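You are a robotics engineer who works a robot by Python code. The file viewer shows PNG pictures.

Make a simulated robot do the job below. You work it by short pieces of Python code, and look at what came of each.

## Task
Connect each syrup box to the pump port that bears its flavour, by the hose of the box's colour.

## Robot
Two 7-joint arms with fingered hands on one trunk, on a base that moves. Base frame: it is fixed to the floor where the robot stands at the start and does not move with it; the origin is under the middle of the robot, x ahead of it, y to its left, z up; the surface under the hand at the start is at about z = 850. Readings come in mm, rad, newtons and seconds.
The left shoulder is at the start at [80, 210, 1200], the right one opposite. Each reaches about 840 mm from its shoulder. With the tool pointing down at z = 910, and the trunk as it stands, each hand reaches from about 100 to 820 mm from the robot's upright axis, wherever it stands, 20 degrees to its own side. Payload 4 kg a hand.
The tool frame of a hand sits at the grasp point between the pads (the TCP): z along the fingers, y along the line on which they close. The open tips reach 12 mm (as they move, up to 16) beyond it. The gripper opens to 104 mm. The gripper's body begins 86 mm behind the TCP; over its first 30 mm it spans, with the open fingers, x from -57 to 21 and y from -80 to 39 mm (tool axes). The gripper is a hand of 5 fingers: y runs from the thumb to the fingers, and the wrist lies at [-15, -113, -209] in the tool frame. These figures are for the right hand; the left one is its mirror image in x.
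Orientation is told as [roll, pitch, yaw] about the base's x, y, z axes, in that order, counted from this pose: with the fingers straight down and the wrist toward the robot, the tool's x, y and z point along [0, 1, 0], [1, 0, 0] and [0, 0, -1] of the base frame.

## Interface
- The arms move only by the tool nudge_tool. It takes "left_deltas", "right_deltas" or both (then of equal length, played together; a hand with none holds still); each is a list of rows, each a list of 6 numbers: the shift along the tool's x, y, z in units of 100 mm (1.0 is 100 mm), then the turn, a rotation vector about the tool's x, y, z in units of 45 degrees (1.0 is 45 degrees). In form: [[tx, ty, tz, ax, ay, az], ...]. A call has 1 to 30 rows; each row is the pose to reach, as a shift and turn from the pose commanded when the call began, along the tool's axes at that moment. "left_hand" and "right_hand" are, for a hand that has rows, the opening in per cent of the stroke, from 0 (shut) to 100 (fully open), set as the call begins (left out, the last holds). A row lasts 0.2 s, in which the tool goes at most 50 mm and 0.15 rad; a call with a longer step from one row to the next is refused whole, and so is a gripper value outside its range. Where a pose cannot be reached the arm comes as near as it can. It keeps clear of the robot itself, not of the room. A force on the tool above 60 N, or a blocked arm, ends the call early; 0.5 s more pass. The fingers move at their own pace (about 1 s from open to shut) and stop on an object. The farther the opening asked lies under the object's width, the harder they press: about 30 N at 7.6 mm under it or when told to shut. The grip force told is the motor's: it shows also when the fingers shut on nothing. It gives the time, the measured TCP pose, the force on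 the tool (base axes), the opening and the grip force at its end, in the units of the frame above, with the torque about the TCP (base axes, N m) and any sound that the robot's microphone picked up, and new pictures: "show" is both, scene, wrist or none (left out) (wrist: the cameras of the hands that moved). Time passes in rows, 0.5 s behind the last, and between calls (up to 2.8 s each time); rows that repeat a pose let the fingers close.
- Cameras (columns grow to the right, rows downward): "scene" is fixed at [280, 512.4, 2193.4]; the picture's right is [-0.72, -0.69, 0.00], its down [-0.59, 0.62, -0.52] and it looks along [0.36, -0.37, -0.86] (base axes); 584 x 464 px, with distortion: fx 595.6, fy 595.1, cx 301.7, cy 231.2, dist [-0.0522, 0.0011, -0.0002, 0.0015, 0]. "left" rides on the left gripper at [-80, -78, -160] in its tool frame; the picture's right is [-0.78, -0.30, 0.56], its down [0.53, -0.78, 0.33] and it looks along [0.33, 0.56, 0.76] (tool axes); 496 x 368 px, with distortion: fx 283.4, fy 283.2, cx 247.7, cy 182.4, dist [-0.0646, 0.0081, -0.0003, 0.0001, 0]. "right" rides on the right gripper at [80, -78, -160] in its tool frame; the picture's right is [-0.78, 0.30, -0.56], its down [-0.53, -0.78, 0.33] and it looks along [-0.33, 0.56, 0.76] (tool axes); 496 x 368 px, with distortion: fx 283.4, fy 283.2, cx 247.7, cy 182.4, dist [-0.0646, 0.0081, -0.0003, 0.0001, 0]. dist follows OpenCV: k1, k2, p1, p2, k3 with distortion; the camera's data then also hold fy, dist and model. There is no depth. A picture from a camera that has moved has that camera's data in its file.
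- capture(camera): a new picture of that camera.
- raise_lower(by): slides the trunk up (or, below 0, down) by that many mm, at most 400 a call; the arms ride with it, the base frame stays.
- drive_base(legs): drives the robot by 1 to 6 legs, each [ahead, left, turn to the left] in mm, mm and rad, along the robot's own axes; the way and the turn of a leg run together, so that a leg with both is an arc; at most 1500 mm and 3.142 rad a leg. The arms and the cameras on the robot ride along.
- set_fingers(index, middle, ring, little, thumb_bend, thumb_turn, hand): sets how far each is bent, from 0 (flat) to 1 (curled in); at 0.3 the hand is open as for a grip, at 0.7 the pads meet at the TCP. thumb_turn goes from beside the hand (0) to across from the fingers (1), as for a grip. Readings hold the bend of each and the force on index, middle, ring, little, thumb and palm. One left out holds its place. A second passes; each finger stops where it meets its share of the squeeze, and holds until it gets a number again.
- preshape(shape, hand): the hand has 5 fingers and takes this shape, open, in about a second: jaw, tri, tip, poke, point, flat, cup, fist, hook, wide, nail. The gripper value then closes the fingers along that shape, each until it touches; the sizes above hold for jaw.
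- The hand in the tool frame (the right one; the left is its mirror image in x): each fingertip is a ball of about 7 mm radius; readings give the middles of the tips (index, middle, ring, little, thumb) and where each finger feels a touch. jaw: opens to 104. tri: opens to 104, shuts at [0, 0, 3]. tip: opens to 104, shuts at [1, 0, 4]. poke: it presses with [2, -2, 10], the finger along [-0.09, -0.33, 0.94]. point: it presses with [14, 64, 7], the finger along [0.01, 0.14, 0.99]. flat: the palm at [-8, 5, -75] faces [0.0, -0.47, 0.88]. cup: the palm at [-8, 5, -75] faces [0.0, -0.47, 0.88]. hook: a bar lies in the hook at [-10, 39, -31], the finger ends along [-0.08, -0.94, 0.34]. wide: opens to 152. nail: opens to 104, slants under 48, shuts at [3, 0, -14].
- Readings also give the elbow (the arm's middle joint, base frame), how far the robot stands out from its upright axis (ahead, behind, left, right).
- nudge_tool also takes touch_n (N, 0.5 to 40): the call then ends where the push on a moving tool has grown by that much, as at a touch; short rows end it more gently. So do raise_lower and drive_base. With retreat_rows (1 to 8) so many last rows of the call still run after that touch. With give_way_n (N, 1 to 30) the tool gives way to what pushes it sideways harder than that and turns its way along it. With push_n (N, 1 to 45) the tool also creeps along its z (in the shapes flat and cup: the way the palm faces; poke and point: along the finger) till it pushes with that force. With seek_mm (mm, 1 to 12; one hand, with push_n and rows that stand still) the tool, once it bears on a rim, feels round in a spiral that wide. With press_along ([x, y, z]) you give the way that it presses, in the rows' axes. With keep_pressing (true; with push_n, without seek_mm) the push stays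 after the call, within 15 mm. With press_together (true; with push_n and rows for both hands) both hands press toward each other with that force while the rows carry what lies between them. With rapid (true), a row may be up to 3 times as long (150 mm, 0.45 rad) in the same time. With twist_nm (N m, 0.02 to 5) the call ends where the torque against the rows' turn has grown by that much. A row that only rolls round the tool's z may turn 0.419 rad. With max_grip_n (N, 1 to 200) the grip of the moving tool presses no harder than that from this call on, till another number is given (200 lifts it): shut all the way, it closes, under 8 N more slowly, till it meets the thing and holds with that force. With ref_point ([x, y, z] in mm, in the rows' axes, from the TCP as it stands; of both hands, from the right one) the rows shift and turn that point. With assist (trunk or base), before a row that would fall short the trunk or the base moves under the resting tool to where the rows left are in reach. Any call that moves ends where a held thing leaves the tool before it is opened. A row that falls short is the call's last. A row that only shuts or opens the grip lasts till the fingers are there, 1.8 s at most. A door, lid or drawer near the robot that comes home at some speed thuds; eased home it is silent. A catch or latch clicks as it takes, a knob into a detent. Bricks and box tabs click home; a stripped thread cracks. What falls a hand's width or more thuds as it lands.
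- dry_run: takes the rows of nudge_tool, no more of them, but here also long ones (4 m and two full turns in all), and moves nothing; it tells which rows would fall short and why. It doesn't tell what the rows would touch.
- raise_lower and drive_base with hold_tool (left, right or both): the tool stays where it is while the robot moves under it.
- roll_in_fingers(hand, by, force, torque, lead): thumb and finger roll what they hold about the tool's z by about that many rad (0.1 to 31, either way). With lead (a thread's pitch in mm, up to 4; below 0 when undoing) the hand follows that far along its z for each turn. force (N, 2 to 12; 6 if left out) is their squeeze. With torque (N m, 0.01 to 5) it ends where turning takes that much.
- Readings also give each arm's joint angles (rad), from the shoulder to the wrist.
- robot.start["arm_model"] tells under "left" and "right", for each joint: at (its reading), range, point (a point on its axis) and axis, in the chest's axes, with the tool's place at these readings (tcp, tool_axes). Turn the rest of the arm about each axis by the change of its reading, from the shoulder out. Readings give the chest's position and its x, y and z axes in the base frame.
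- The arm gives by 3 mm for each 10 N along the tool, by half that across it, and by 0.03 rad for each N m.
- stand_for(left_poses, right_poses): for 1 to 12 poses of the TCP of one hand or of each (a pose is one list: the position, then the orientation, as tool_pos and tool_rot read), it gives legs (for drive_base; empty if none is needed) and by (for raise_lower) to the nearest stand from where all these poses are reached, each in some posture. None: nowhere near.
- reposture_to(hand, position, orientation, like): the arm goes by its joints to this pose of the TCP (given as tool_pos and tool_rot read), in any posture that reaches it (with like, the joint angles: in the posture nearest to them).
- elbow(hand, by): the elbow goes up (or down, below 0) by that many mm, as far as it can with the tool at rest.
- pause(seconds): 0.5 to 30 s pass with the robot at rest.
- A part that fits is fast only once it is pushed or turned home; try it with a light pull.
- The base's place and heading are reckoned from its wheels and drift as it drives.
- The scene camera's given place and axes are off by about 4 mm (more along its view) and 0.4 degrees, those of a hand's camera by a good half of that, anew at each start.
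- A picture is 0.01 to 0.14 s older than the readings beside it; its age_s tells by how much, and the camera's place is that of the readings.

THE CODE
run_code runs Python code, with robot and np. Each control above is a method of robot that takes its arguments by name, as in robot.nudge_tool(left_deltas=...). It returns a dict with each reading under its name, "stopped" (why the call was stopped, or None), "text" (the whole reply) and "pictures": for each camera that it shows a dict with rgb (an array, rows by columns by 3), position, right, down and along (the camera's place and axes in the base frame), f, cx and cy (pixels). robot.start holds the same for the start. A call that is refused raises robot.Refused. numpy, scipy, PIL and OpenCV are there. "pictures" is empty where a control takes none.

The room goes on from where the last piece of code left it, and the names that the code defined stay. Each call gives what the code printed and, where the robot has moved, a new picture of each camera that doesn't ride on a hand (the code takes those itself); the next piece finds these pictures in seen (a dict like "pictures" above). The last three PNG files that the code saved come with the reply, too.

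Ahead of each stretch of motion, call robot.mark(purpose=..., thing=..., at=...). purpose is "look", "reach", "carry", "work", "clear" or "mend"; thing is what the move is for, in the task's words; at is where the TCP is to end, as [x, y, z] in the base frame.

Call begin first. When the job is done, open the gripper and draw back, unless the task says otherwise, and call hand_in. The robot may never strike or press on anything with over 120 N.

Request:
begin()

```text
The code runs in /workdir/runs/start0.
time: 0.0
left_tool_pos: [544.5, 205.8, 1027.6]
left_tool_rot: [0.0, 0.002, 0.0]
left_wrist_force: [0.5, -0.1, 0.3]
left_ft_torque: [0.02, -0.01, 0.0]
left_finger_gap: 104.0
left_gripper_force: 0.3
left_shape: jaw
left_bend: [0.3, 0.3, 0.3, 0.3, 0.3, 0.97]
left_finger forces: [0.0, 0.0, 0.1, 0.0, 0.0, 0.1]
left_fingertips: [[-6.2, 57.9, 3.0], [10.9, 58.7, 3.3], [29.0, 60.2, -0.2], [43.9, 57.1, -18.9], [-0.1, -58.5, 1.4]]
left_joint angles: [0.068, 0.798, -0.044, 1.768, 0.051, -1.916, 0.005]
left_elbow: [278.9, 225.2, 976.5]
right_tool_pos: [505.4, -263.5, 1046.6]
right_tool_rot: [-0.001, 0.002, 0.0]
right_wrist_force: [0.0, 0.1, -0.6]
right_ft_torque: [0.04, -0.05, -0.01]
right_finger_gap: 103.6
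right_gripper_force: 0.0
right_shape: jaw
right_bend: [0.3, 0.3, 0.3, 0.3, 0.3, 0.97]
right_finger forces: [0.0, 0.0, 0.0, 0.0, 0.0, 0.0]
right_fingertips: [[6.0, 58.2, 2.7], [-10.8, 58.9, 3.0], [-27.5, 58.8, 0.7], [-42.7, 56.7, -18.6], [-0.1, -59.2, 1.4]]
right_joint angles: [0.456, 0.838, -0.29, 1.881, 0.361, -2.009, 0.084]
right_elbow: [268.5, -311.1, 985.8]
trunk travel left (down, up): [-575.0, 265.0]
robot x, y, heading: [-0.2, -0.6, -0.003]
stands out: [620.0, 270.0, 279.0, 366.0]
chest position: [2.2, -0.1, 1199.8]
chest axes: [[1.0, 0.0, -0.0028], [0.0, 1.0, 0.0003], [0.0028, -0.0003, 1.0]]
at 0 s; pictures: scene
```

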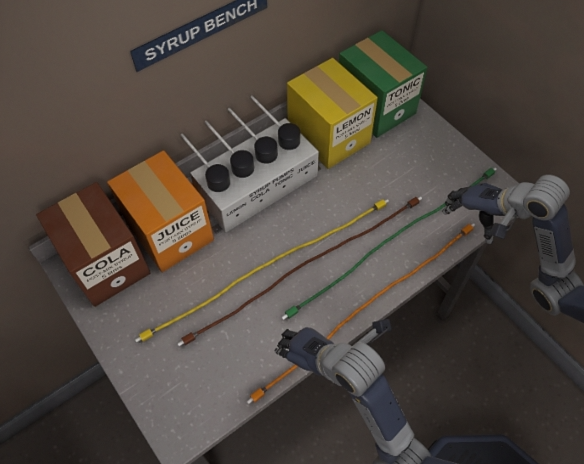

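```python
import numpy as np, cv2, json
from PIL import Image
print(robot.start.keys())
print(robot.start['arm_model'])
P={}
for c in ['scene','left','right']:
    r=robot.capture(camera=c)
    p=r['pictures'][c]; P[c]=p
    print({k:v for k,v in p.items() if k!='rgb'})
    im=Image.fromarray(p['rgb']); im=im.resize((im.width*3,im.height*3),Image.LANCZOS); im.save(f'{c}0.png')
```

```text
dict_keys(['stopped', 'text', 'time', 'left_tool_pos', 'left_tool_rot', 'left_wrist_force', 'left_ft_torque', 'left_finger_gap', 'left_gripper_force', 'left_shape', 'left_bend', 'left_finger forces', 'left_fingertips', 'left_joint angles', 'left_elbow', 'right_tool_pos', 'right_tool_rot', 'right_wrist_force', 'right_ft_torque', 'right_finger_gap', 'right_gripper_force', 'right_shape', 'right_bend', 'right_finger forces', 'right_fingertips', 'right_joint angles', 'right_elbow', 'trunk travel left (down, up)', 'robot x, y, heading', 'stands out', 'chest position', 'chest axes', 'pictures', 'arm_model'])
{'left': {'at': [0.06842, 0.79692, -0.04381, 1.76767, 0.05079, -1.91585, 0.00593], 'range': [[-1.8675, 1.8675], [-1.15192, 2.16421], [-2.56563, 2.56563], [0.03491, 2.56563], [-2.86234, 2.86234], [-2.00713, 2.00713], [-3.00197, 3.00197]], 'point': [[76.4, 210.4, 70.3], [76.6, 210.3, 0.3], [141.0, 214.7, -62.5], [277.3, 224.9, -223.2], [312.8, 223.4, -131.7], [423.8, 222.3, 39.4], [466.2, 222.3, -16.3]], 'axis': [[-0.0028, 0.0003, 1.0], [0.0684, -0.9977, 0.0005], [-0.7155, -0.0487, 0.6969], [0.0379, -0.9988, -0.0309], [-0.5442, 0.0053, -0.839], [-0.0048, -1.0, -0.0033], [-0.6054, 0.0003, 0.7959]], 'slides': [False, False, False, False, False, False, False], 'tcp': [538.2, 207.2, -169.3], 'tool_axes': [[0.0, 1.0, -0.0003], [1.0, 0.0, 0.0045], [0.0045, -0.0003, -1.0]]}, 'right': {'at': [0.45571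, 0.83706, -0.28955, 1.88164, 0.36111, -2.00835, 0.08343], 'range': [[-1.8675, 1.8675], [-1.15192, 2.16421], [-2.56563, 2.56563], [0.03491, 2.56563], [-2.86234, 2.86234], [-2.00713, 2.00713], [-3.00197, 3.00197]], 'point': [[76.4, -209.6, 70.4], [76.6, -209.7, 0.4], [136.8, -239.1, -59.7], [263.3, -307.3, -214.2], [290.6, -293.6, -121.0], [384.8, -278.2, 59.3], [427.2, -278.3, 3.6]], 'axis': [[0.0028, -0.0003, -1.0], [-0.44, -0.898, -0.001], [0.6688, -0.327, -0.6676], [-0.2507, -0.9447, 0.2116], [0.4618, 0.0754, 0.8838], [0.0661, -0.9965, 0.0505], [0.6055, -0.0001, -0.7958]], 'slides': [False, False, False, False, False, False, False], 'tcp': [499.2, -263.3, -149.4], 'tool_axes': [[0.0001, 1.0, -0.0001], [1.0, -0.0001, 0.0047], [0.0047, -0.0001, -1.0]]}}
{'position': array([ 280. ,  512.4, 2193.4]), 'right': array([-0.7231, -0.6908,  0.    ]), 'down': array([-0.5912,  0.6189, -0.5171]), 'along': array([ 0.3572, -0.3739, -0.8559]), 'f': 595.6, 'cx': 301.7, 'cy': 231.2, 'fy': 595.1, 'dist': array([-0.0522,  0.0011, -0.0002,  0.0015,  0.    ]), 'model': 'radial', 'age_s': 0.014}
{'position': array([ 463.7,  125.8, 1186.8]), 'right': array([-0.2975, -0.775 , -0.5576]), 'down': array([-0.7768,  0.536 , -0.3305]), 'along': array([ 0.555 ,  0.3349, -0.7615]), 'f': 283.4, 'cx': 247.7, 'cy': 182.4, 'fy': 283.2, 'dist': array([-0.0646,  0.0081, -0.0003,  0.0001,  0.    ]), 'model': 'radial', 'age_s': 0.038}
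{'position': array([ 427.2, -183.4, 1207.5]), 'right': array([ 0.2973, -0.7762,  0.556 ]), 'down': array([-0.7771, -0.535 , -0.3314]), 'along': array([ 0.5547, -0.3336, -0.7622]), 'f': 283.4, 'cx': 247.7, 'cy': 182.4, 'fy': 283.2, 'dist': array([-0.0646,  0.0081, -0.0003,  0.0001,  0.    ]), 'model': 'radial', 'age_s': 0.032}
at 0 s; pictures: scene0.png, left0.png, right0.png
```

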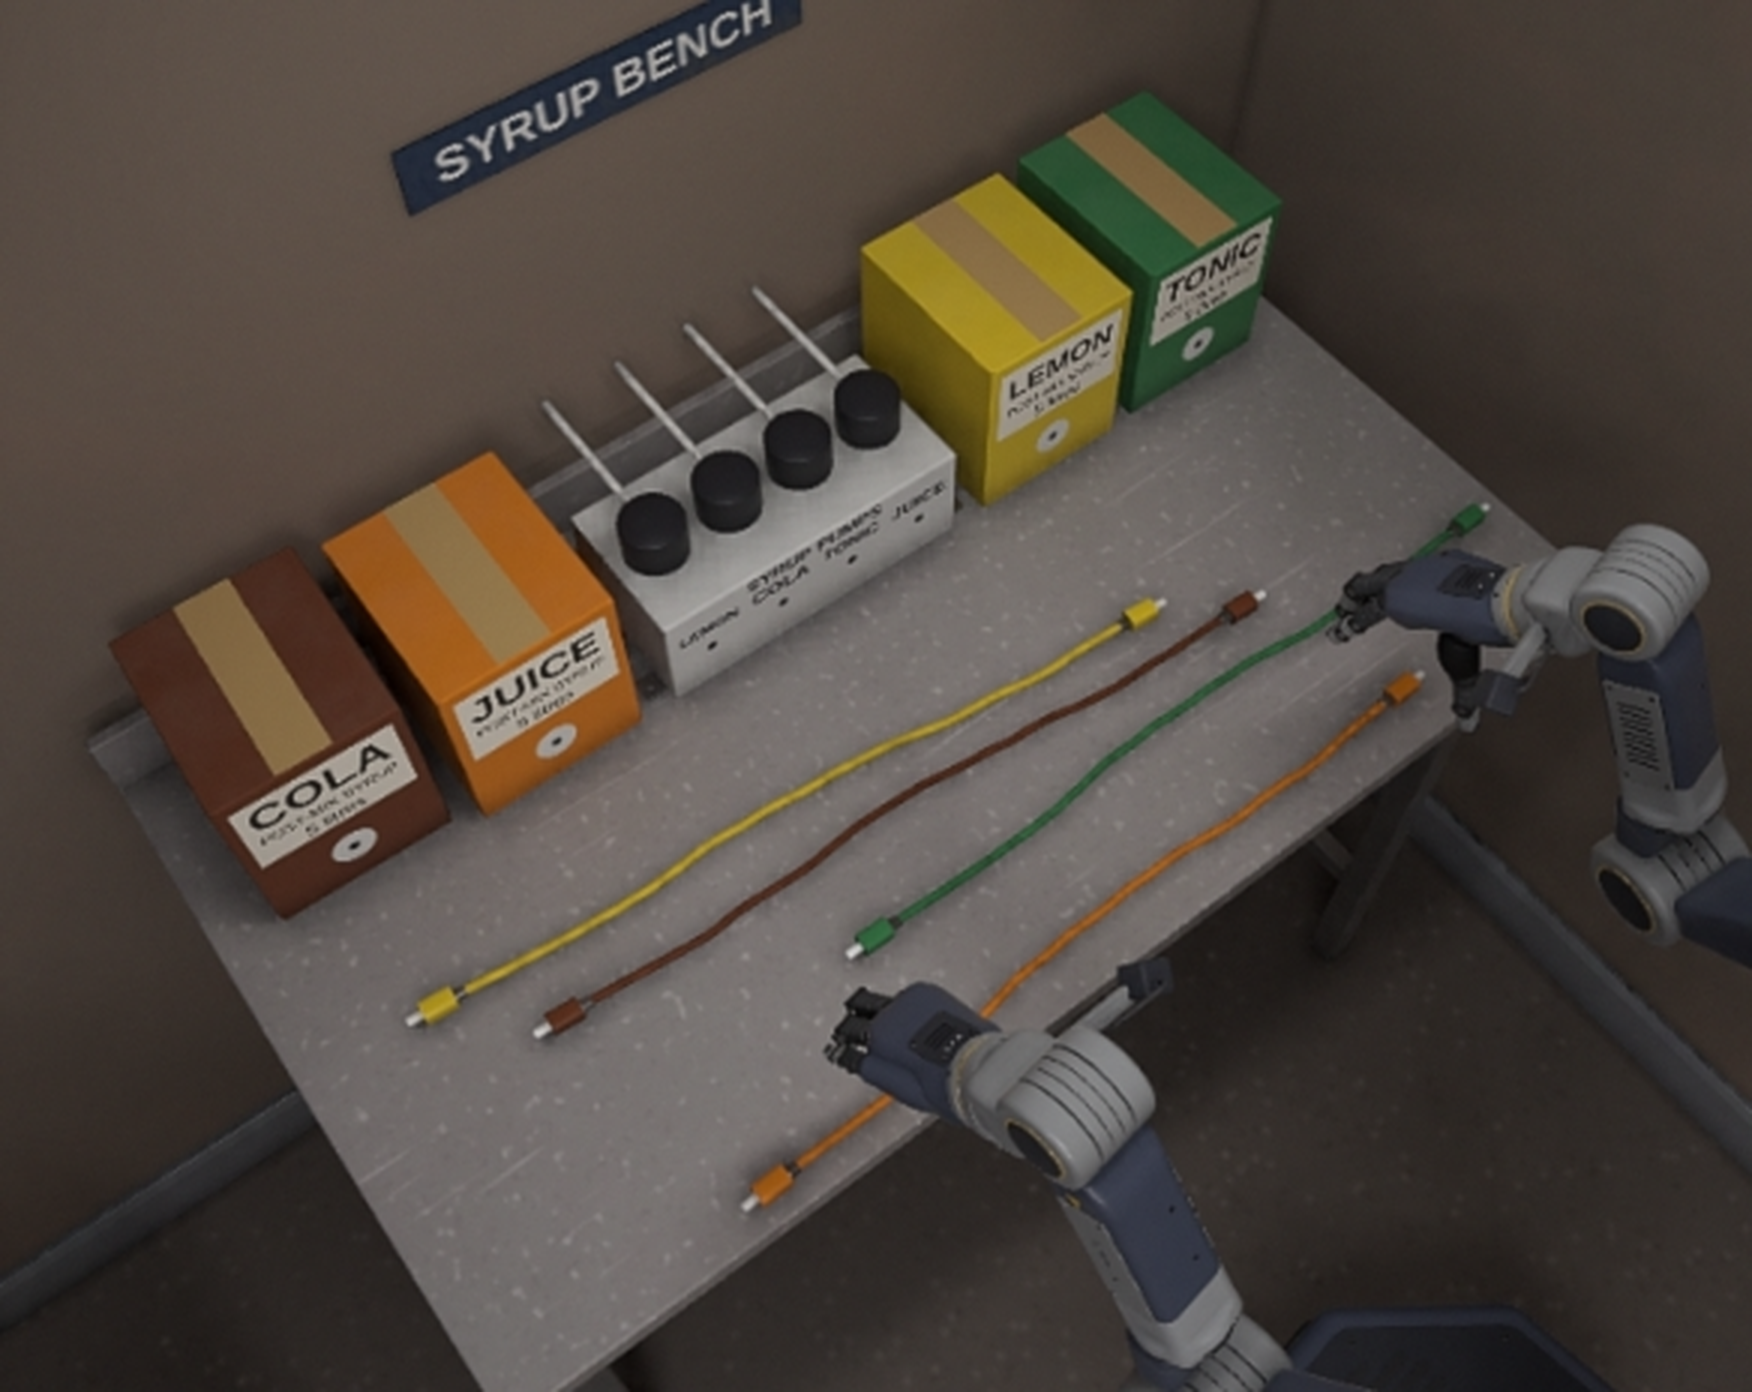

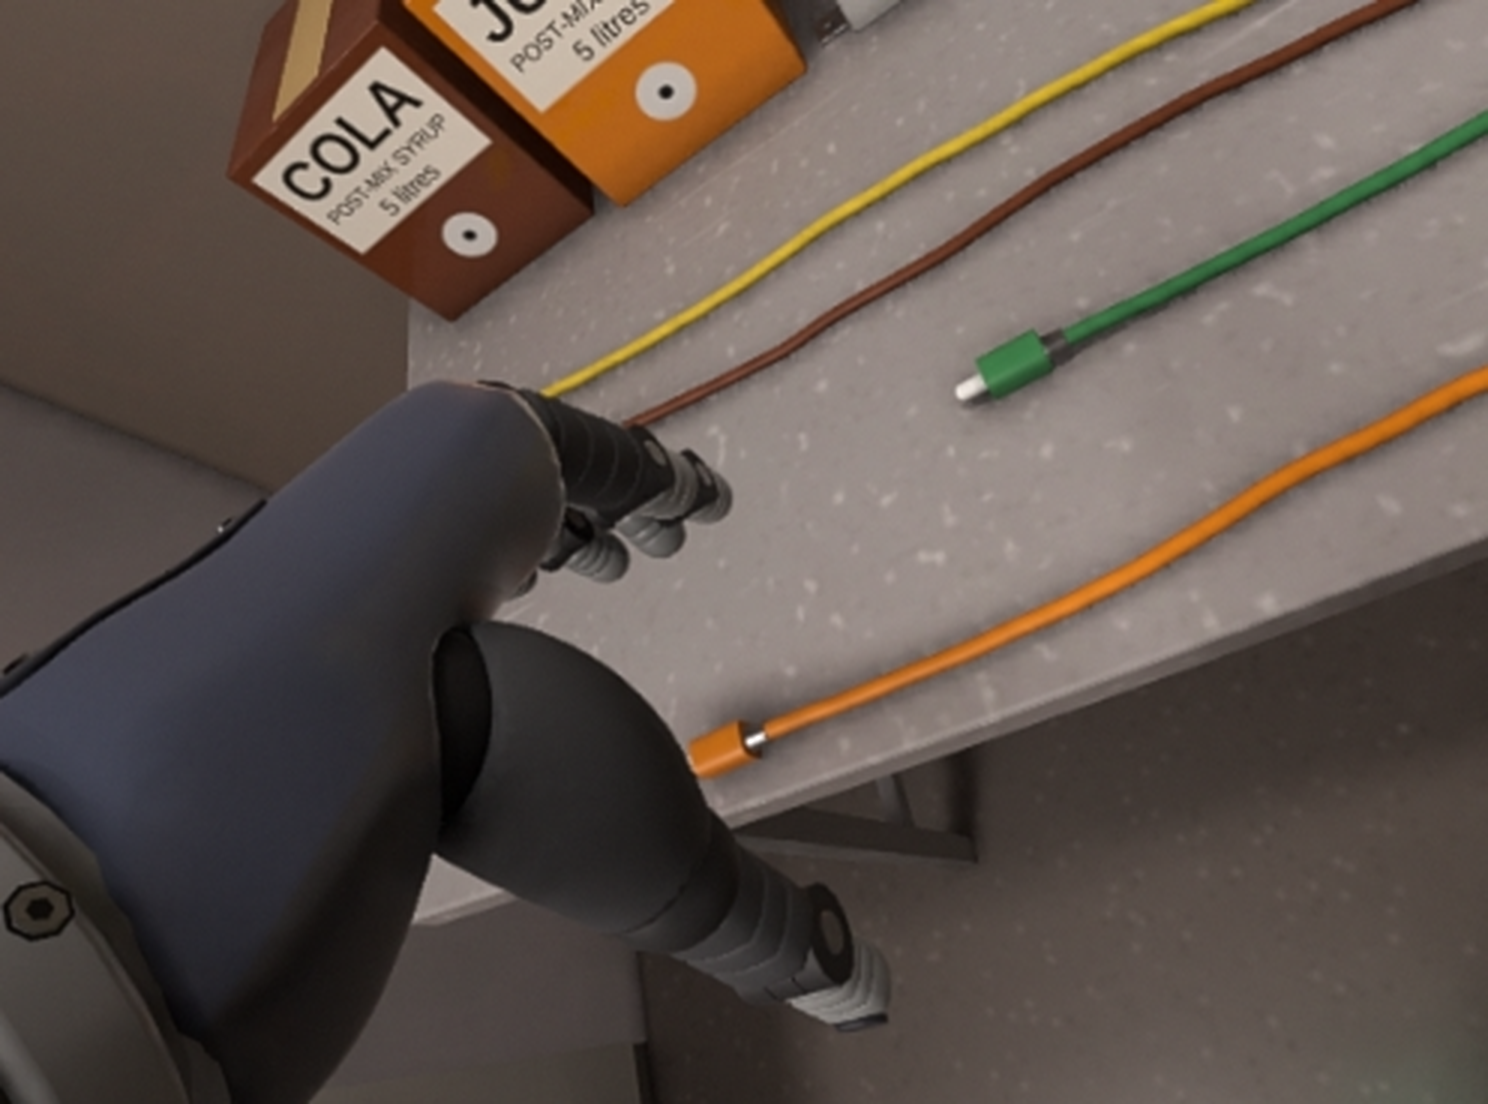

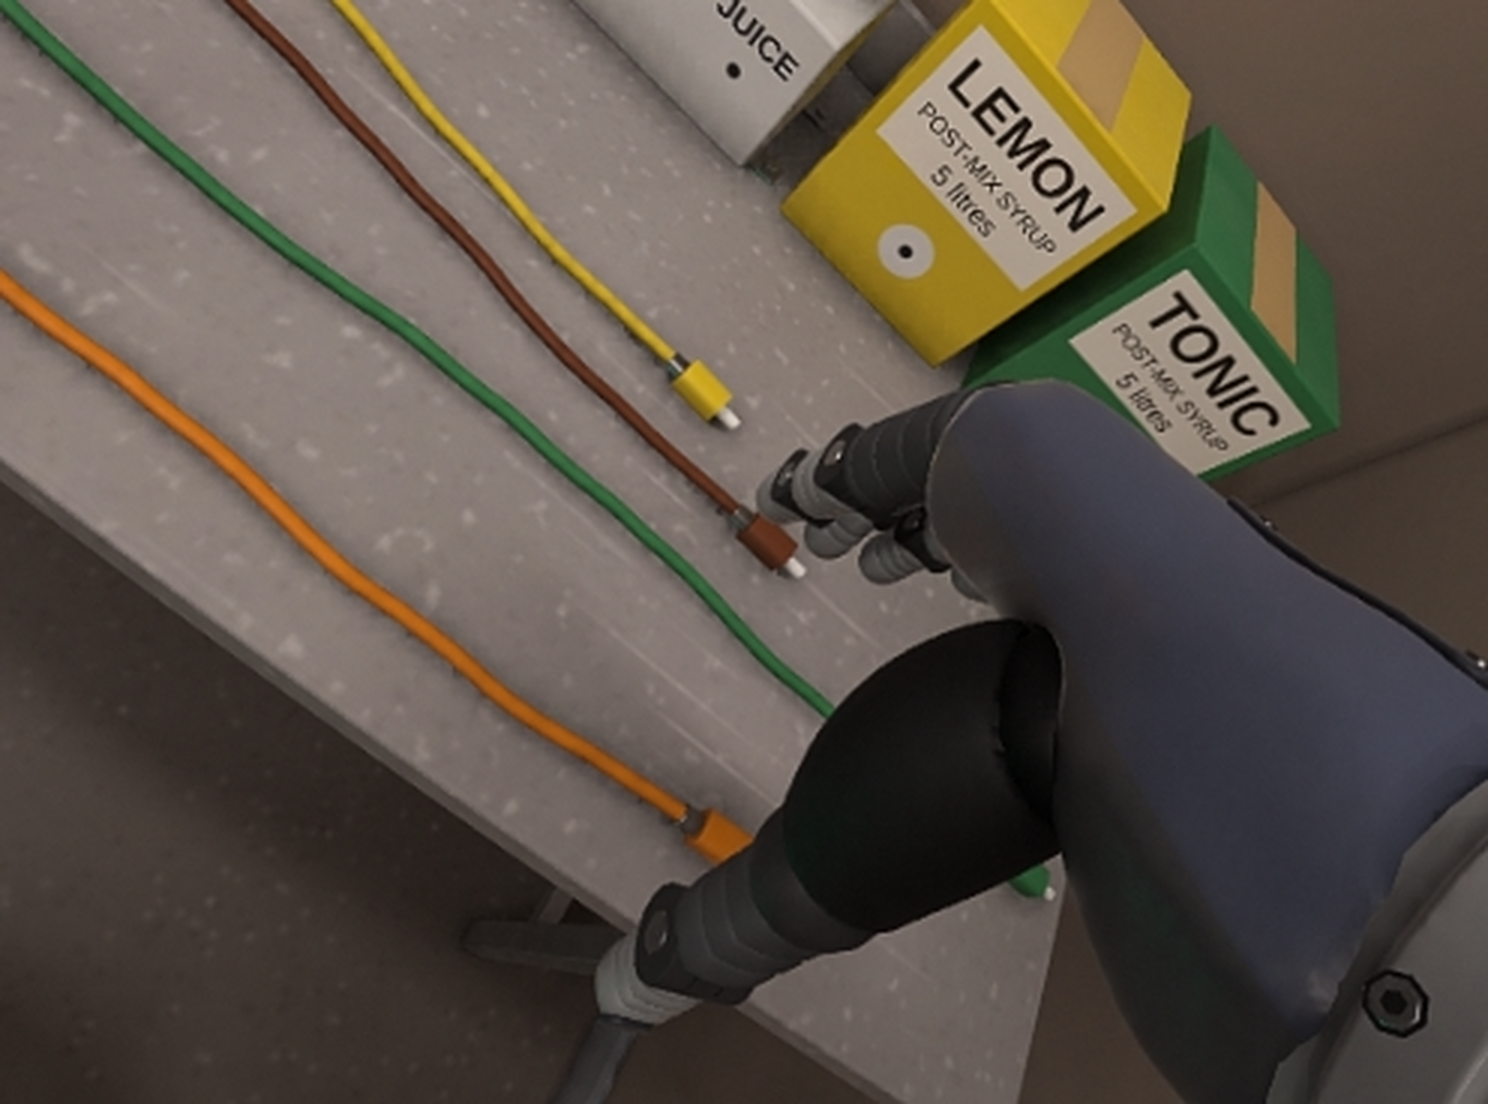

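```python
from scipy.spatial.transform import Rotation as Rot
from scipy.optimize import least_squares
np.set_printoptions(precision=2, suppress=True, linewidth=150)
def Kof(p): return np.array([[p['f'],0,p['cx']],[0,p.get('fy',p['f']),p['cy']],[0,0,1.]])
def Rc(p):
    M=np.array([p['right'],p['down'],p['along']],float).T
    U,_,Vt=np.linalg.svd(M); return U@Vt
def ray(p,uv):
    n=cv2.undistortPointsIter(np.array(uv,float).reshape(-1,1,2),Kof(p),np.array(p['dist'],float),None,None,(3,50,1e-9)).reshape(2)
    d=Rc(p)@np.array([n[0],n[1],1.]); return np.array(p['position'],float),d/np.linalg.norm(d)
def proj(p,X):
    X=np.array(X,float).reshape(-1,3); Xc=(X-p['position'])@Rc(p)
    uv,_=cv2.projectPoints(Xc,np.zeros(3),np.zeros(3),Kof(p),np.array(p['dist'],float)); return uv.reshape(-1,2).squeeze()
def onplane(p,uv,ax,val):
    o,d=ray(p,uv); return o+d*(val-o[ax])/d[ax]
def tri(obs):
    A=np.zeros((3,3));b=np.zeros(3);rs=[]
    for p,uv in obs:
        o,d=ray(p,uv);M=np.eye(3)-np.outer(d,d);A+=M;b+=M@o;rs.append((o,M))
    X=np.linalg.solve(A,b); return X,[round(float(np.linalg.norm(M@(X-o))),1) for o,M in rs]
def cap(c,n=4):
    ims=[]
    for i in range(n):
        p=robot.capture(camera=c)['pictures'][c]; ims.append(p['rgb'].astype(np.float32))
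    p=dict(p); p['rgb']=np.mean(ims,0); return p
def crop(p,box,s,name=None,gain=1.0,grid=10,marks=None):
    x0,y0,x1,y1=[int(v) for v in box]
    img=np.clip(np.asarray(p['rgb'],np.float32)*gain,0,255).astype(np.uint8)
    M=np.array([[s,0,-x0*s+(s-1)/2],[0,s,-y0*s+(s-1)/2]],float)
    out=cv2.warpAffine(img,M,((x1-x0)*s,(y1-y0)*s),flags=cv2.INTER_CUBIC)
    if grid:
        for x in range((x0//grid+1)*grid,x1,grid):
            X=int((x-x0)*s+(s-1)/2); cv2.line(out,(X,0),(X,8),(0,255,255),1); cv2.putText(out,str(x),(X-12,20),0,0.38,(0,255,255),1)
        for y in range((y0//grid+1)*grid,y1,grid):
            Y=int((y-y0)*s+(s-1)/2); cv2.line(out,(0,Y),(8,Y),(0,255,255),1); cv2.putText(out,str(y),(10,Y+4),0,0.38,(0,255,255),1)
    if marks is not None:
        for m in np.array(marks).reshape(-1,2):
            cv2.drawMarker(out,(int(round((m[0]-x0)*s+(s-1)/2)),int(round((m[1]-y0)*s+(s-1)/2))),(255,0,255),cv2.MARKER_CROSS,9,1)
    if name: Image.fromarray(out).save(name)
    return out
P={c:cap(c,8) for c in ['scene','left','right']}
P0=P
crop(P['scene'],(190,110,420,240),7,'a.png',1.3)
crop(P['left'],(290,85,390,160),10,'b.png',1.2)
crop(P['right'],(200,100,290,210),10,'c.png',1.2)
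```

```text
at 0 s; pictures: a.png, b.png, c.png
```

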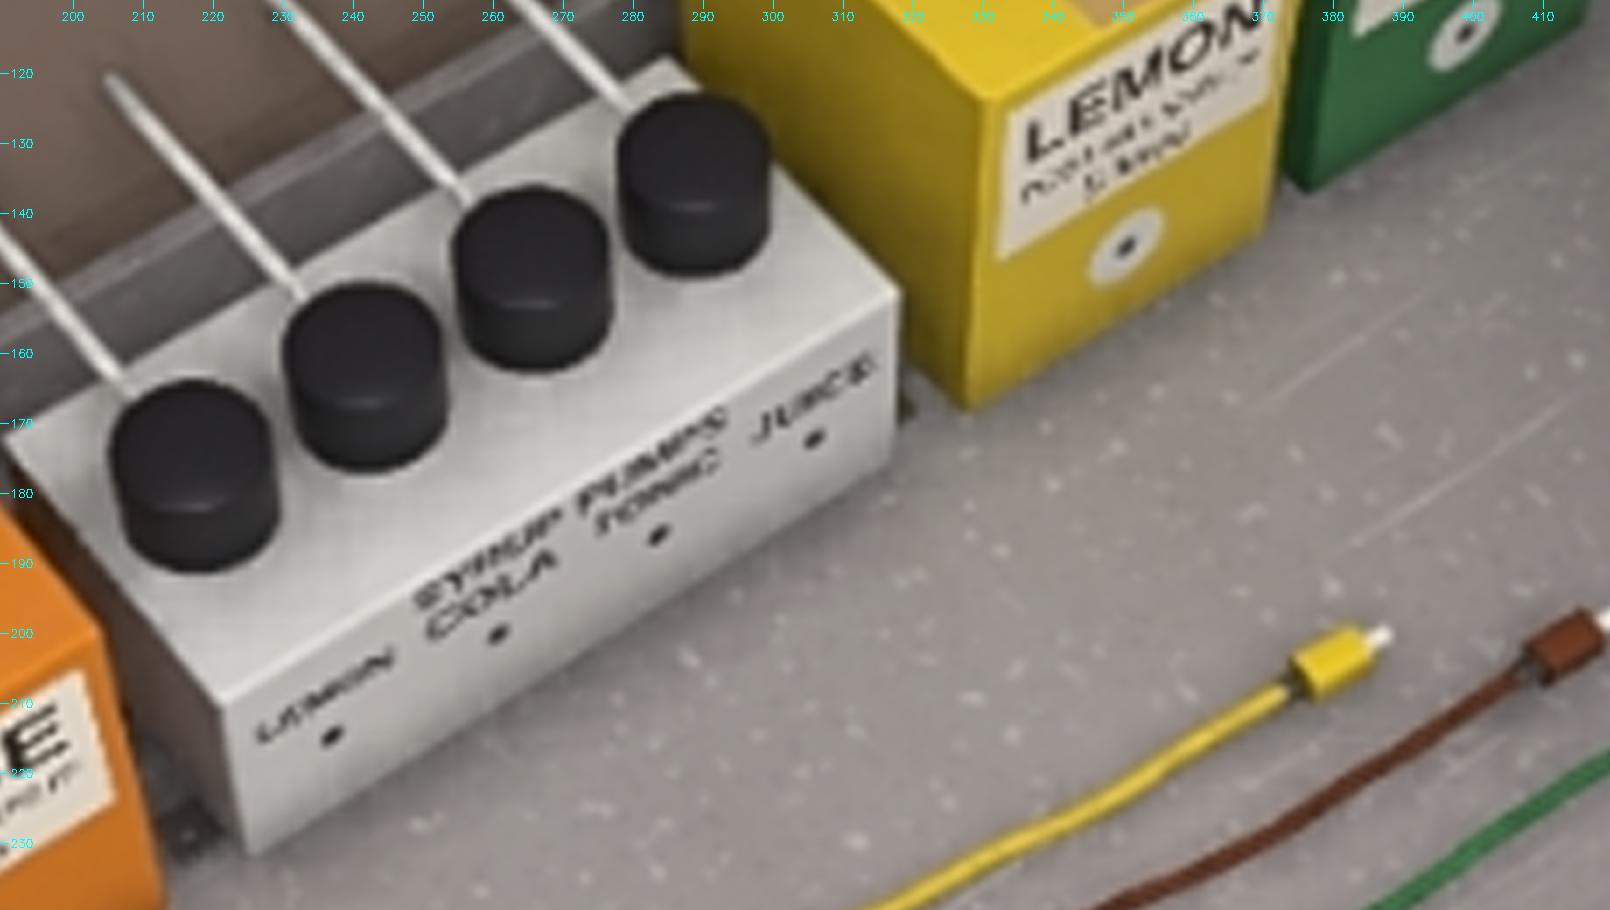

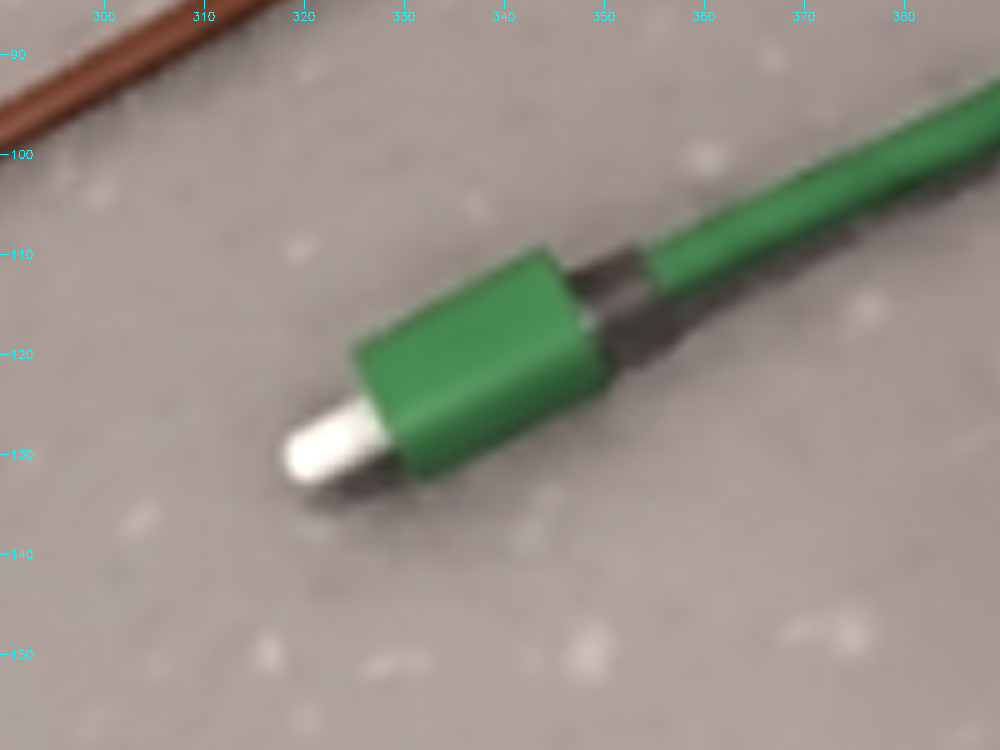

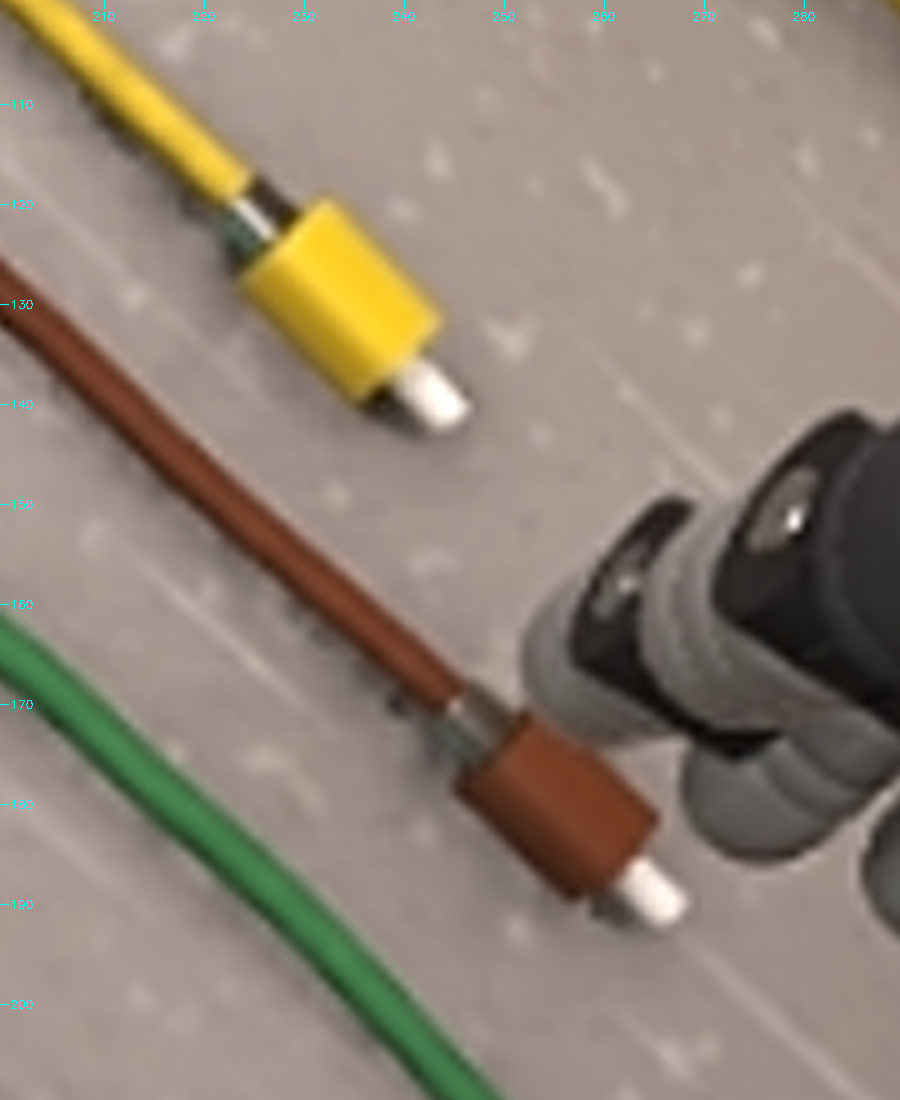

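```python
def darkc(p,uv,r=3.5):
    g=np.asarray(p['rgb'],float).mean(2); u,v=uv
    for it in range(4):
        ys,xs=np.mgrid[max(0,int(v-r-2)):int(v+r+3),max(0,int(u-r-2)):int(u+r+3)]
        rr=np.hypot(xs-u,ys-v); G=g[ys,xs]
        bg=np.median(G[(rr>r-0.7)&(rr<r+0.7)])
        w=np.clip(bg*0.93-G,0,None)*(rr<r)
        u,v=(w*xs).sum()/w.sum(),(w*ys).sum()/w.sum()
    return np.array([u,v])
S=P['scene'];L=P['left'];R_=P['right']
hs={'bC':(117.7,281.5),'bJ':(185.3,246.5),'bL':(350.5,144.7),'bT':(398.8,114.3),'pL':(237,214.7),'pC':(260.8,200.3),'pT':(283.5,186.2),'pJ':(305.8,172.3)}
hs={k:darkc(S,v,2.8) for k,v in hs.items()}; print(hs)
hl={'bC':darkc(L,(156,78),5),'bJ':darkc(L,(221.5,30.3),5)}
hr={'bL':darkc(R_,(301.5,83.5),5),'pJ':darkc(R_,(244.3,23.3),5)}
for k in hl: print(k,hl[k],tri([(S,hs[k]),(L,hl[k])]))
for k in hr: print(k,hr[k],tri([(S,hs[k]),(R_,hr[k])]))
print('green tip L',tri([(S,(282.7,317.3)),(L,(319.3,130.7))]))
print('yellow tip R',tri([(S,(387.7,200.2)),(R_,(245,141.5))]))
print('brown tip R',tri([(S,(420.7,197.8)),(R_,(266.8,190.8))]))
print('box corners', tri([(S,(95,305.5)),(L,(150.5,106.5))]),tri([(S,(162,271.5)),(L,(207,68.5))]),tri([(S,(213,239.5)),(L,(268.3,22.5))]),tri([(S,(328,168.3)),(R_,(260.3,70))]))
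crop(S,(120,290,310,415),8,'a.png',1.3)
crop(S,(360,150,520,250),9,'b.png',1.3)
crop(L,(200,215,290,275),12,'c.png',1.3)
```

```text
{'bC': array([117.73, 281.38]), 'bJ': array([185.15, 246.68]), 'bL': array([350.4 , 144.85]), 'bT': array([400.1 , 115.13]), 'pL': array([236.97, 214.72]), 'pC': array([260.74, 200.15]), 'pT': array([283.61, 186.01]), 'pJ': array([305.88, 172.23])}
bC [156.08  77.98] (array([1037.52,  361.29,  910.86]), [0.9, 0.9])
bJ [221.56  30.22] (array([993.79, 185.12, 909.65]), [0.8, 0.8])
bL [301.36  83.44] (array([ 910.07, -342.31,  912.95]), [1.2, 1.2])
pJ [243.99  23.09] (array([ 935.56, -190.57,  910.88]), [1.4, 1.4])
green tip L (array([698.62, 140.13, 869.45]), [0.7, 0.7])
yellow tip R (array([ 732.95, -296.2 ,  873.63]), [2.8, 2.8])
brown tip R (array([ 671.42, -359.5 ,  880.01]), [2.7, 2.7])
box corners (array([1052.76,  435.27,  863.57]), [1.3, 1.3]) (array([1006.69,  260.98,  863.29]), [1.2, 1.2]) (array([984.47, 108.52, 861.91]), [0.6, 0.6]) (array([ 924.22, -269.01,  864.51]), [1.9, 1.9])
at 0 s; pictures: a.png, b.png, c.png
```

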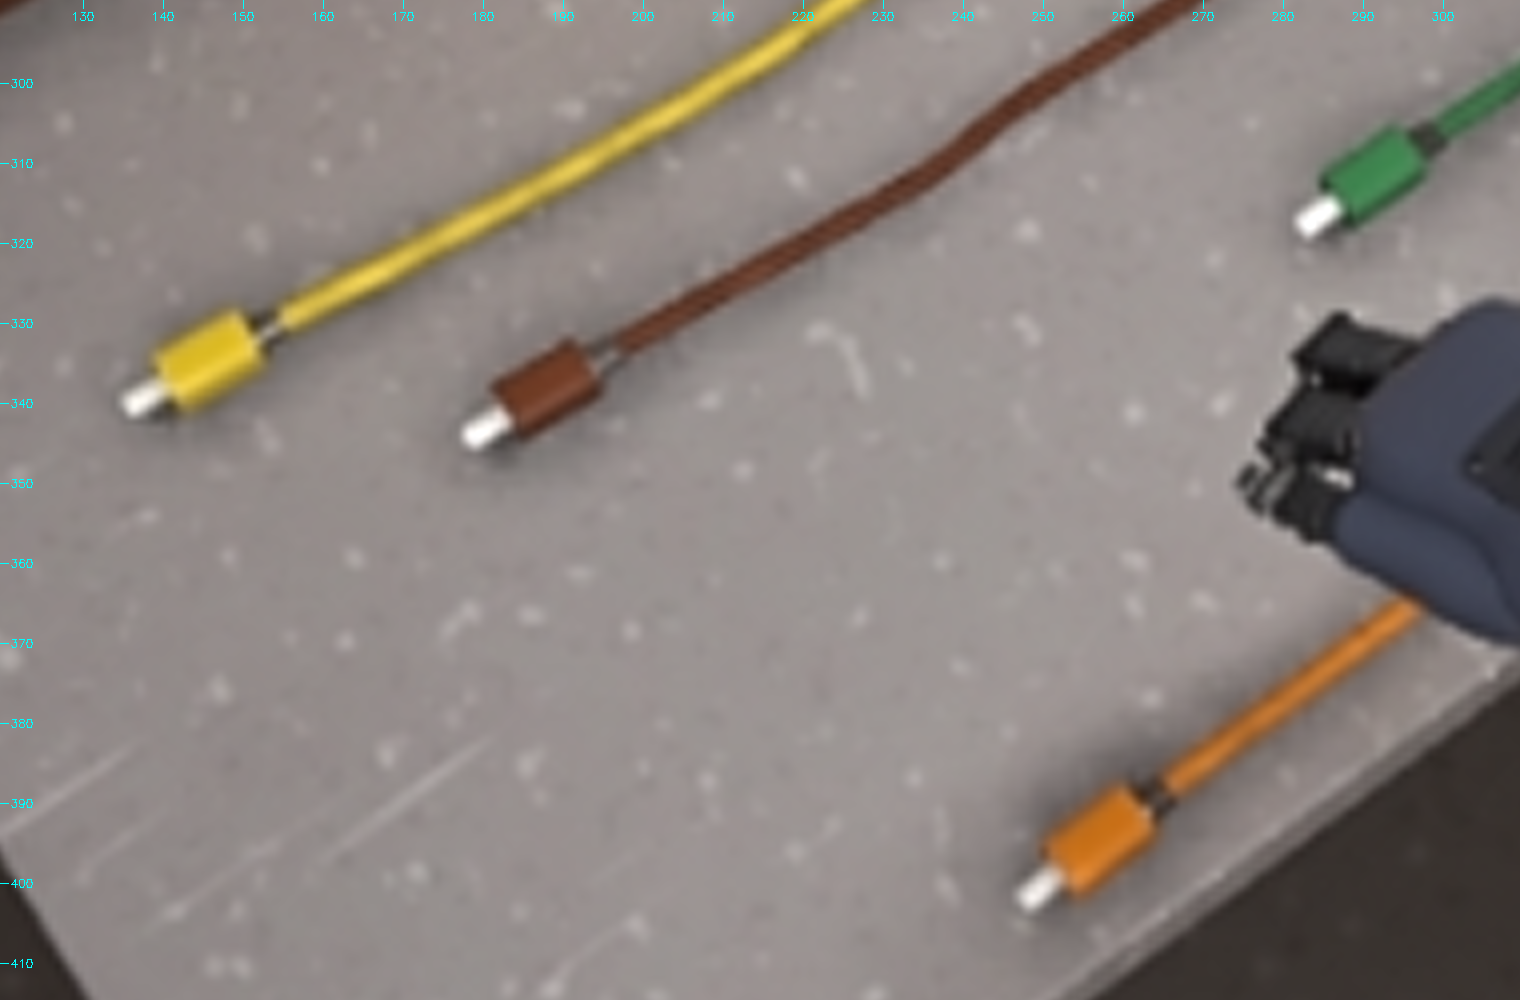

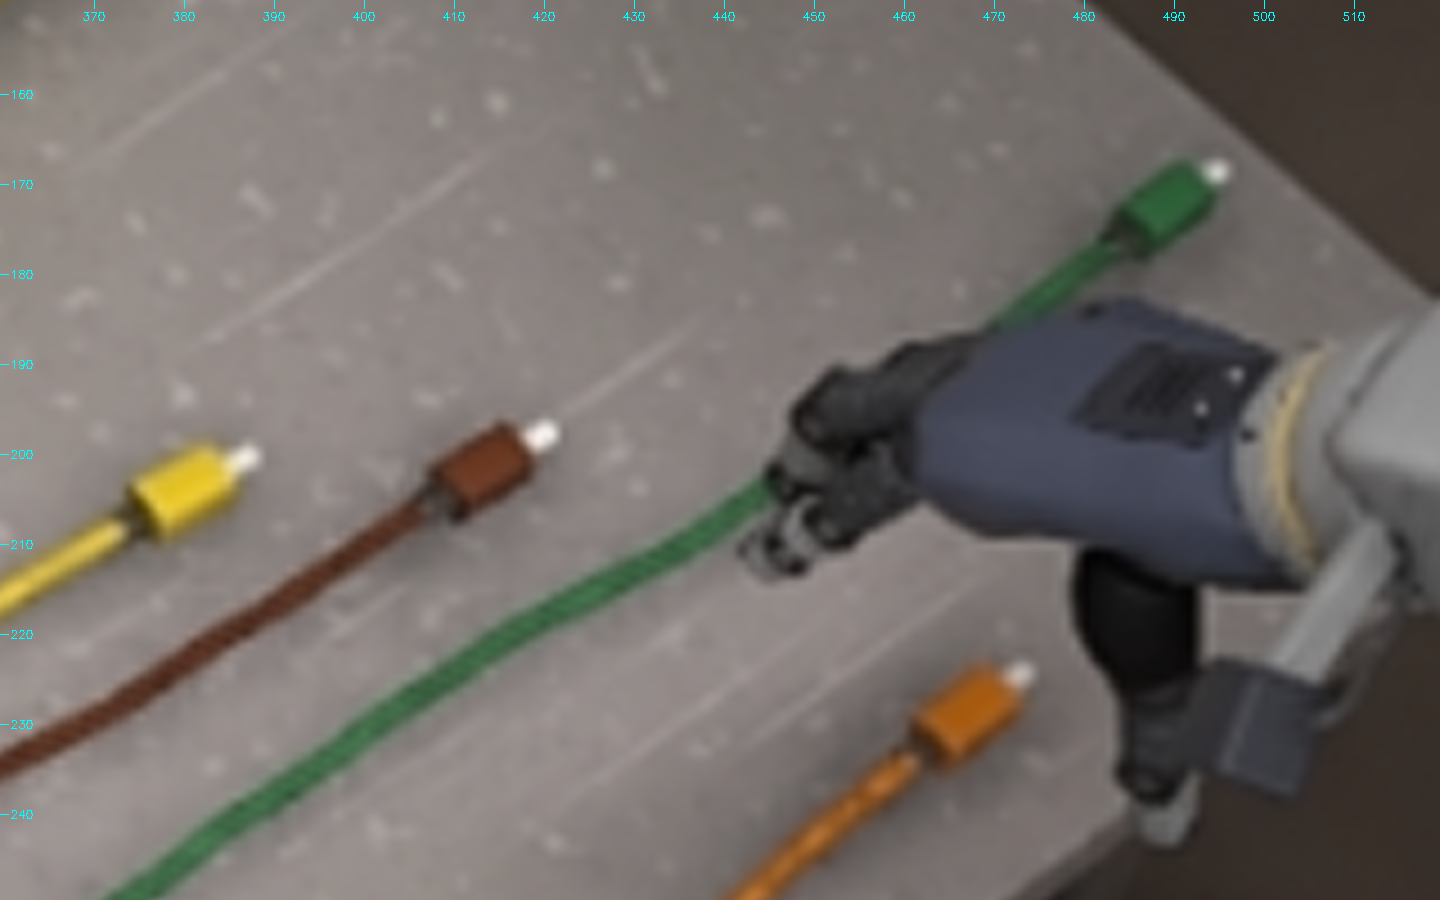

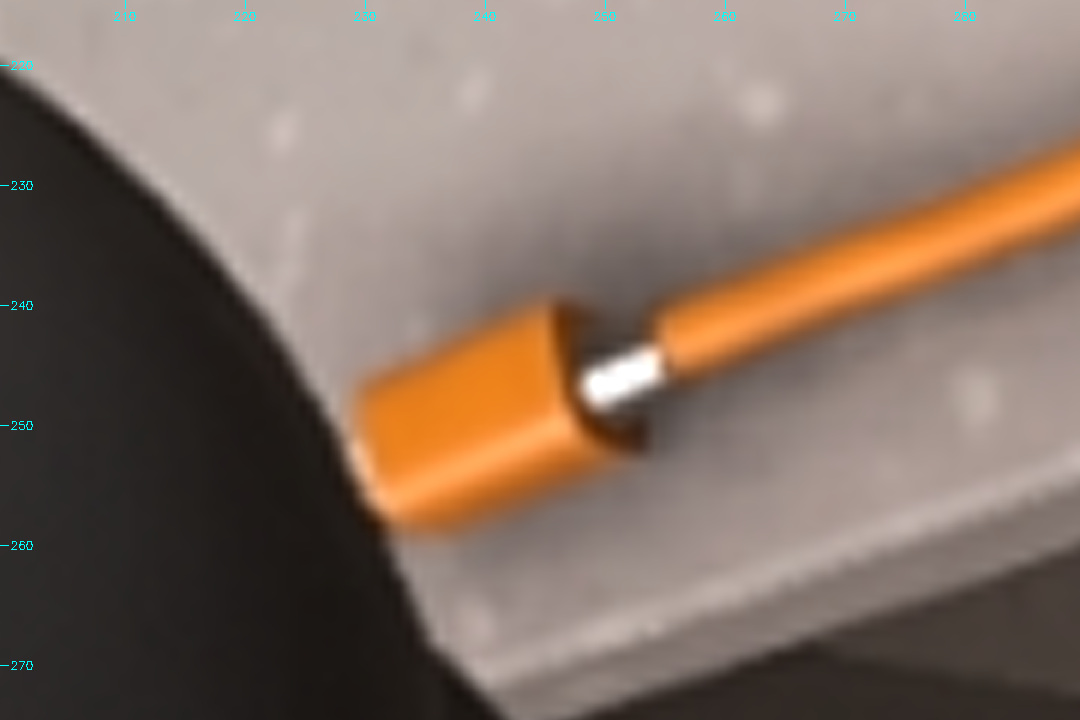

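```python
def topmap(p,z,xr=(400,1250),yr=(-750,650),s=1.1,name=None,gain=1.3,step=100):
    xs=np.arange(xr[1],xr[0],-1/s); ys=np.arange(yr[1],yr[0],-1/s)
    Y,X=np.meshgrid(ys,xs); W=np.stack([X,Y,np.full_like(X,z)],-1).reshape(-1,3)
    Xc=(W-p['position'])@Rc(p); x=Xc[:,0]/Xc[:,2];y=Xc[:,1]/Xc[:,2]; r2=x*x+y*y; k=p['dist']
    rad=1+k[0]*r2+k[1]*r2*r2
    u=p['f']*(x*rad+2*k[2]*x*y+k[3]*(r2+2*x*x))+p['cx']; v=p['fy']*(y*rad+k[2]*(r2+2*y*y)+2*k[3]*x*y)+p['cy']
    u[(Xc[:,2]<=0)|(r2>2.5)]=-10
    out=cv2.remap(np.clip(np.asarray(p['rgb'],np.float32)*gain,0,255).astype(np.uint8),u.reshape(X.shape).astype(np.float32),v.reshape(X.shape).astype(np.float32),cv2.INTER_CUBIC)
    for gx in range(int(np.ceil(xr[0]/step))*step,int(xr[1]),step):
        r=int((xr[1]-gx)*s); out[min(r,out.shape[0]-1),::3]=(0,255,255); cv2.putText(out,str(gx),(2,r-2),0,0.45,(0,255,255),1)
    for gy in range(int(np.ceil(yr[0]/step))*step,int(yr[1]),step):
        c=int((yr[1]-gy)*s); out[::3,min(c,out.shape[1]-1)]=(0,255,255); cv2.putText(out,str(gy),(c+2,12),0,0.45,(0,255,255),1)
    if name: Image.fromarray(out).save(name)
    return out
topmap(S,866,name='a.png')
hs['bT']=darkc(S,(398.8,114.3),2.0); print(hs['bT'])
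for k in hs: print(k,onplane(S,hs[k],2,911))
plugs={'yL':[(135.3,340.5),(145.5,334.7),(155,329.8)],'bL':[(178,344.5),(188,338.2),(197,332.7)],'gL':[(282.2,318),(291.3,311.6),(300,305.6)],'oL':[(247.5,402.3),(257,394.6),(266,387.5)],
'yR':[(388,199.8),(380,203.7),(373.3,208)],'bR':[(421.2,197.3),(413.3,201.8),(406.2,206.4)],'gR':[(495.5,168),(489,172.6),(483,177.2)],'oR':[(474,223.8),(467,229),(461,234.3)]}
for k,v in plugs.items():
    X=[onplane(S,q,2,870) for q in v]; d=X[0]-X[2]; print(k,X,np.linalg.norm(d),np.degrees(np.arctan2(d[1],d[0])))
for nm,qs in {'cola':[(95,305.5),(150,274.5)],'juice':[(162,271.5),(213,239.5)],'pump':[(225.5,231.7),(316.8,175.5)],'lemon':[(328,168.3),(370.3,142.5)],'tonic':[(376.5,137),(416,113)]}.items():
    X=[onplane(S,q,2,862) for q in qs]; d=X[0]-X[1]; print(nm,X,np.linalg.norm(d),np.degrees(np.arctan2(d[1],d[0]))-90)
```

```text
[398.96 114.15]
bC [1038.09  360.58  911.  ]
bJ [993.47 184.68 911.  ]
bL [ 910.59 -342.19  911.  ]
bT [ 884.65 -523.56  911.  ]
pL [969.16  31.03 911.  ]
pC [957.37 -42.49 911.  ]
pT [ 945.99 -115.63  911.  ]
pJ [ 934.64 -189.01  911.  ]
yL [array([907.78, 421.98, 870.  ]), array([901.76, 396.02, 870.  ]), array([895.12, 372.45, 870.  ])] 51.130250314092635 75.66104705241995
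bL [array([827.57, 358.23, 870.  ]), array([822.5 , 331.67, 870.  ]), array([817.56, 307.83, 870.  ])] 51.387462228374005 78.76892210421437
gL [array([698.55, 141.79, 870.  ]), array([694.38, 114.88, 870.  ]), array([690.13,  89.09, 870.  ])] 53.363694094167236 80.92472502845261
oL [array([612.46, 338.98, 870.  ]), array([609.63, 312.27, 870.  ]), array([606.58, 286.97, 870.  ])] 52.340545742535554 83.55155179361485
yR [array([ 732.94, -296.91,  870.  ]), array([ 740.4 , -272.35,  870.  ]), array([ 744.46, -249.43,  870.  ])] 48.86292574256985 -103.64260330945017
bR [array([ 673.4 , -365.14,  870.  ]), array([ 679.76, -338.84,  870.  ]), array([ 684.3 , -314.03,  870.  ])] 52.258410521310594 -102.03118813940954
gR [array([ 584.01, -587.93,  870.  ]), array([ 588.07, -561.86,  870.  ]), array([ 591.09, -537.05,  870.  ])] 51.36689206961103 -97.92636332117992
oR [array([ 521.08, -394.41,  870.  ]), array([ 525.07, -368.47,  870.  ]), array([ 526.95, -344.39,  870.  ])] 50.35889892484823 -96.68524219402444
cola [array([1054.75,  434.2 ,  862.  ]), array([1023.47,  286.17,  862.  ])] 151.30222071640833 -11.928763467113484
juice [array([1008.15,  259.72,  862.  ]), array([984.66, 107.96, 862.  ])] 153.5641748965372 -8.796761047582521
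pump [array([978.62,  69.48, 862.  ]), array([ 930.01, -228.51,  862.  ])] 301.93175262700726 -9.264109754401957
lemon [array([ 924.4 , -268.36,  862.  ]), array([ 899.06, -420.97,  862.  ])] 154.69485765764094 -9.42617247307642
tonic [array([ 899.36, -449.07,  862.  ]), array([ 873.97, -602.  ,  862.  ])] 155.02311611501779 -9.426271265710895
at 0 s; pictures: a.png
```

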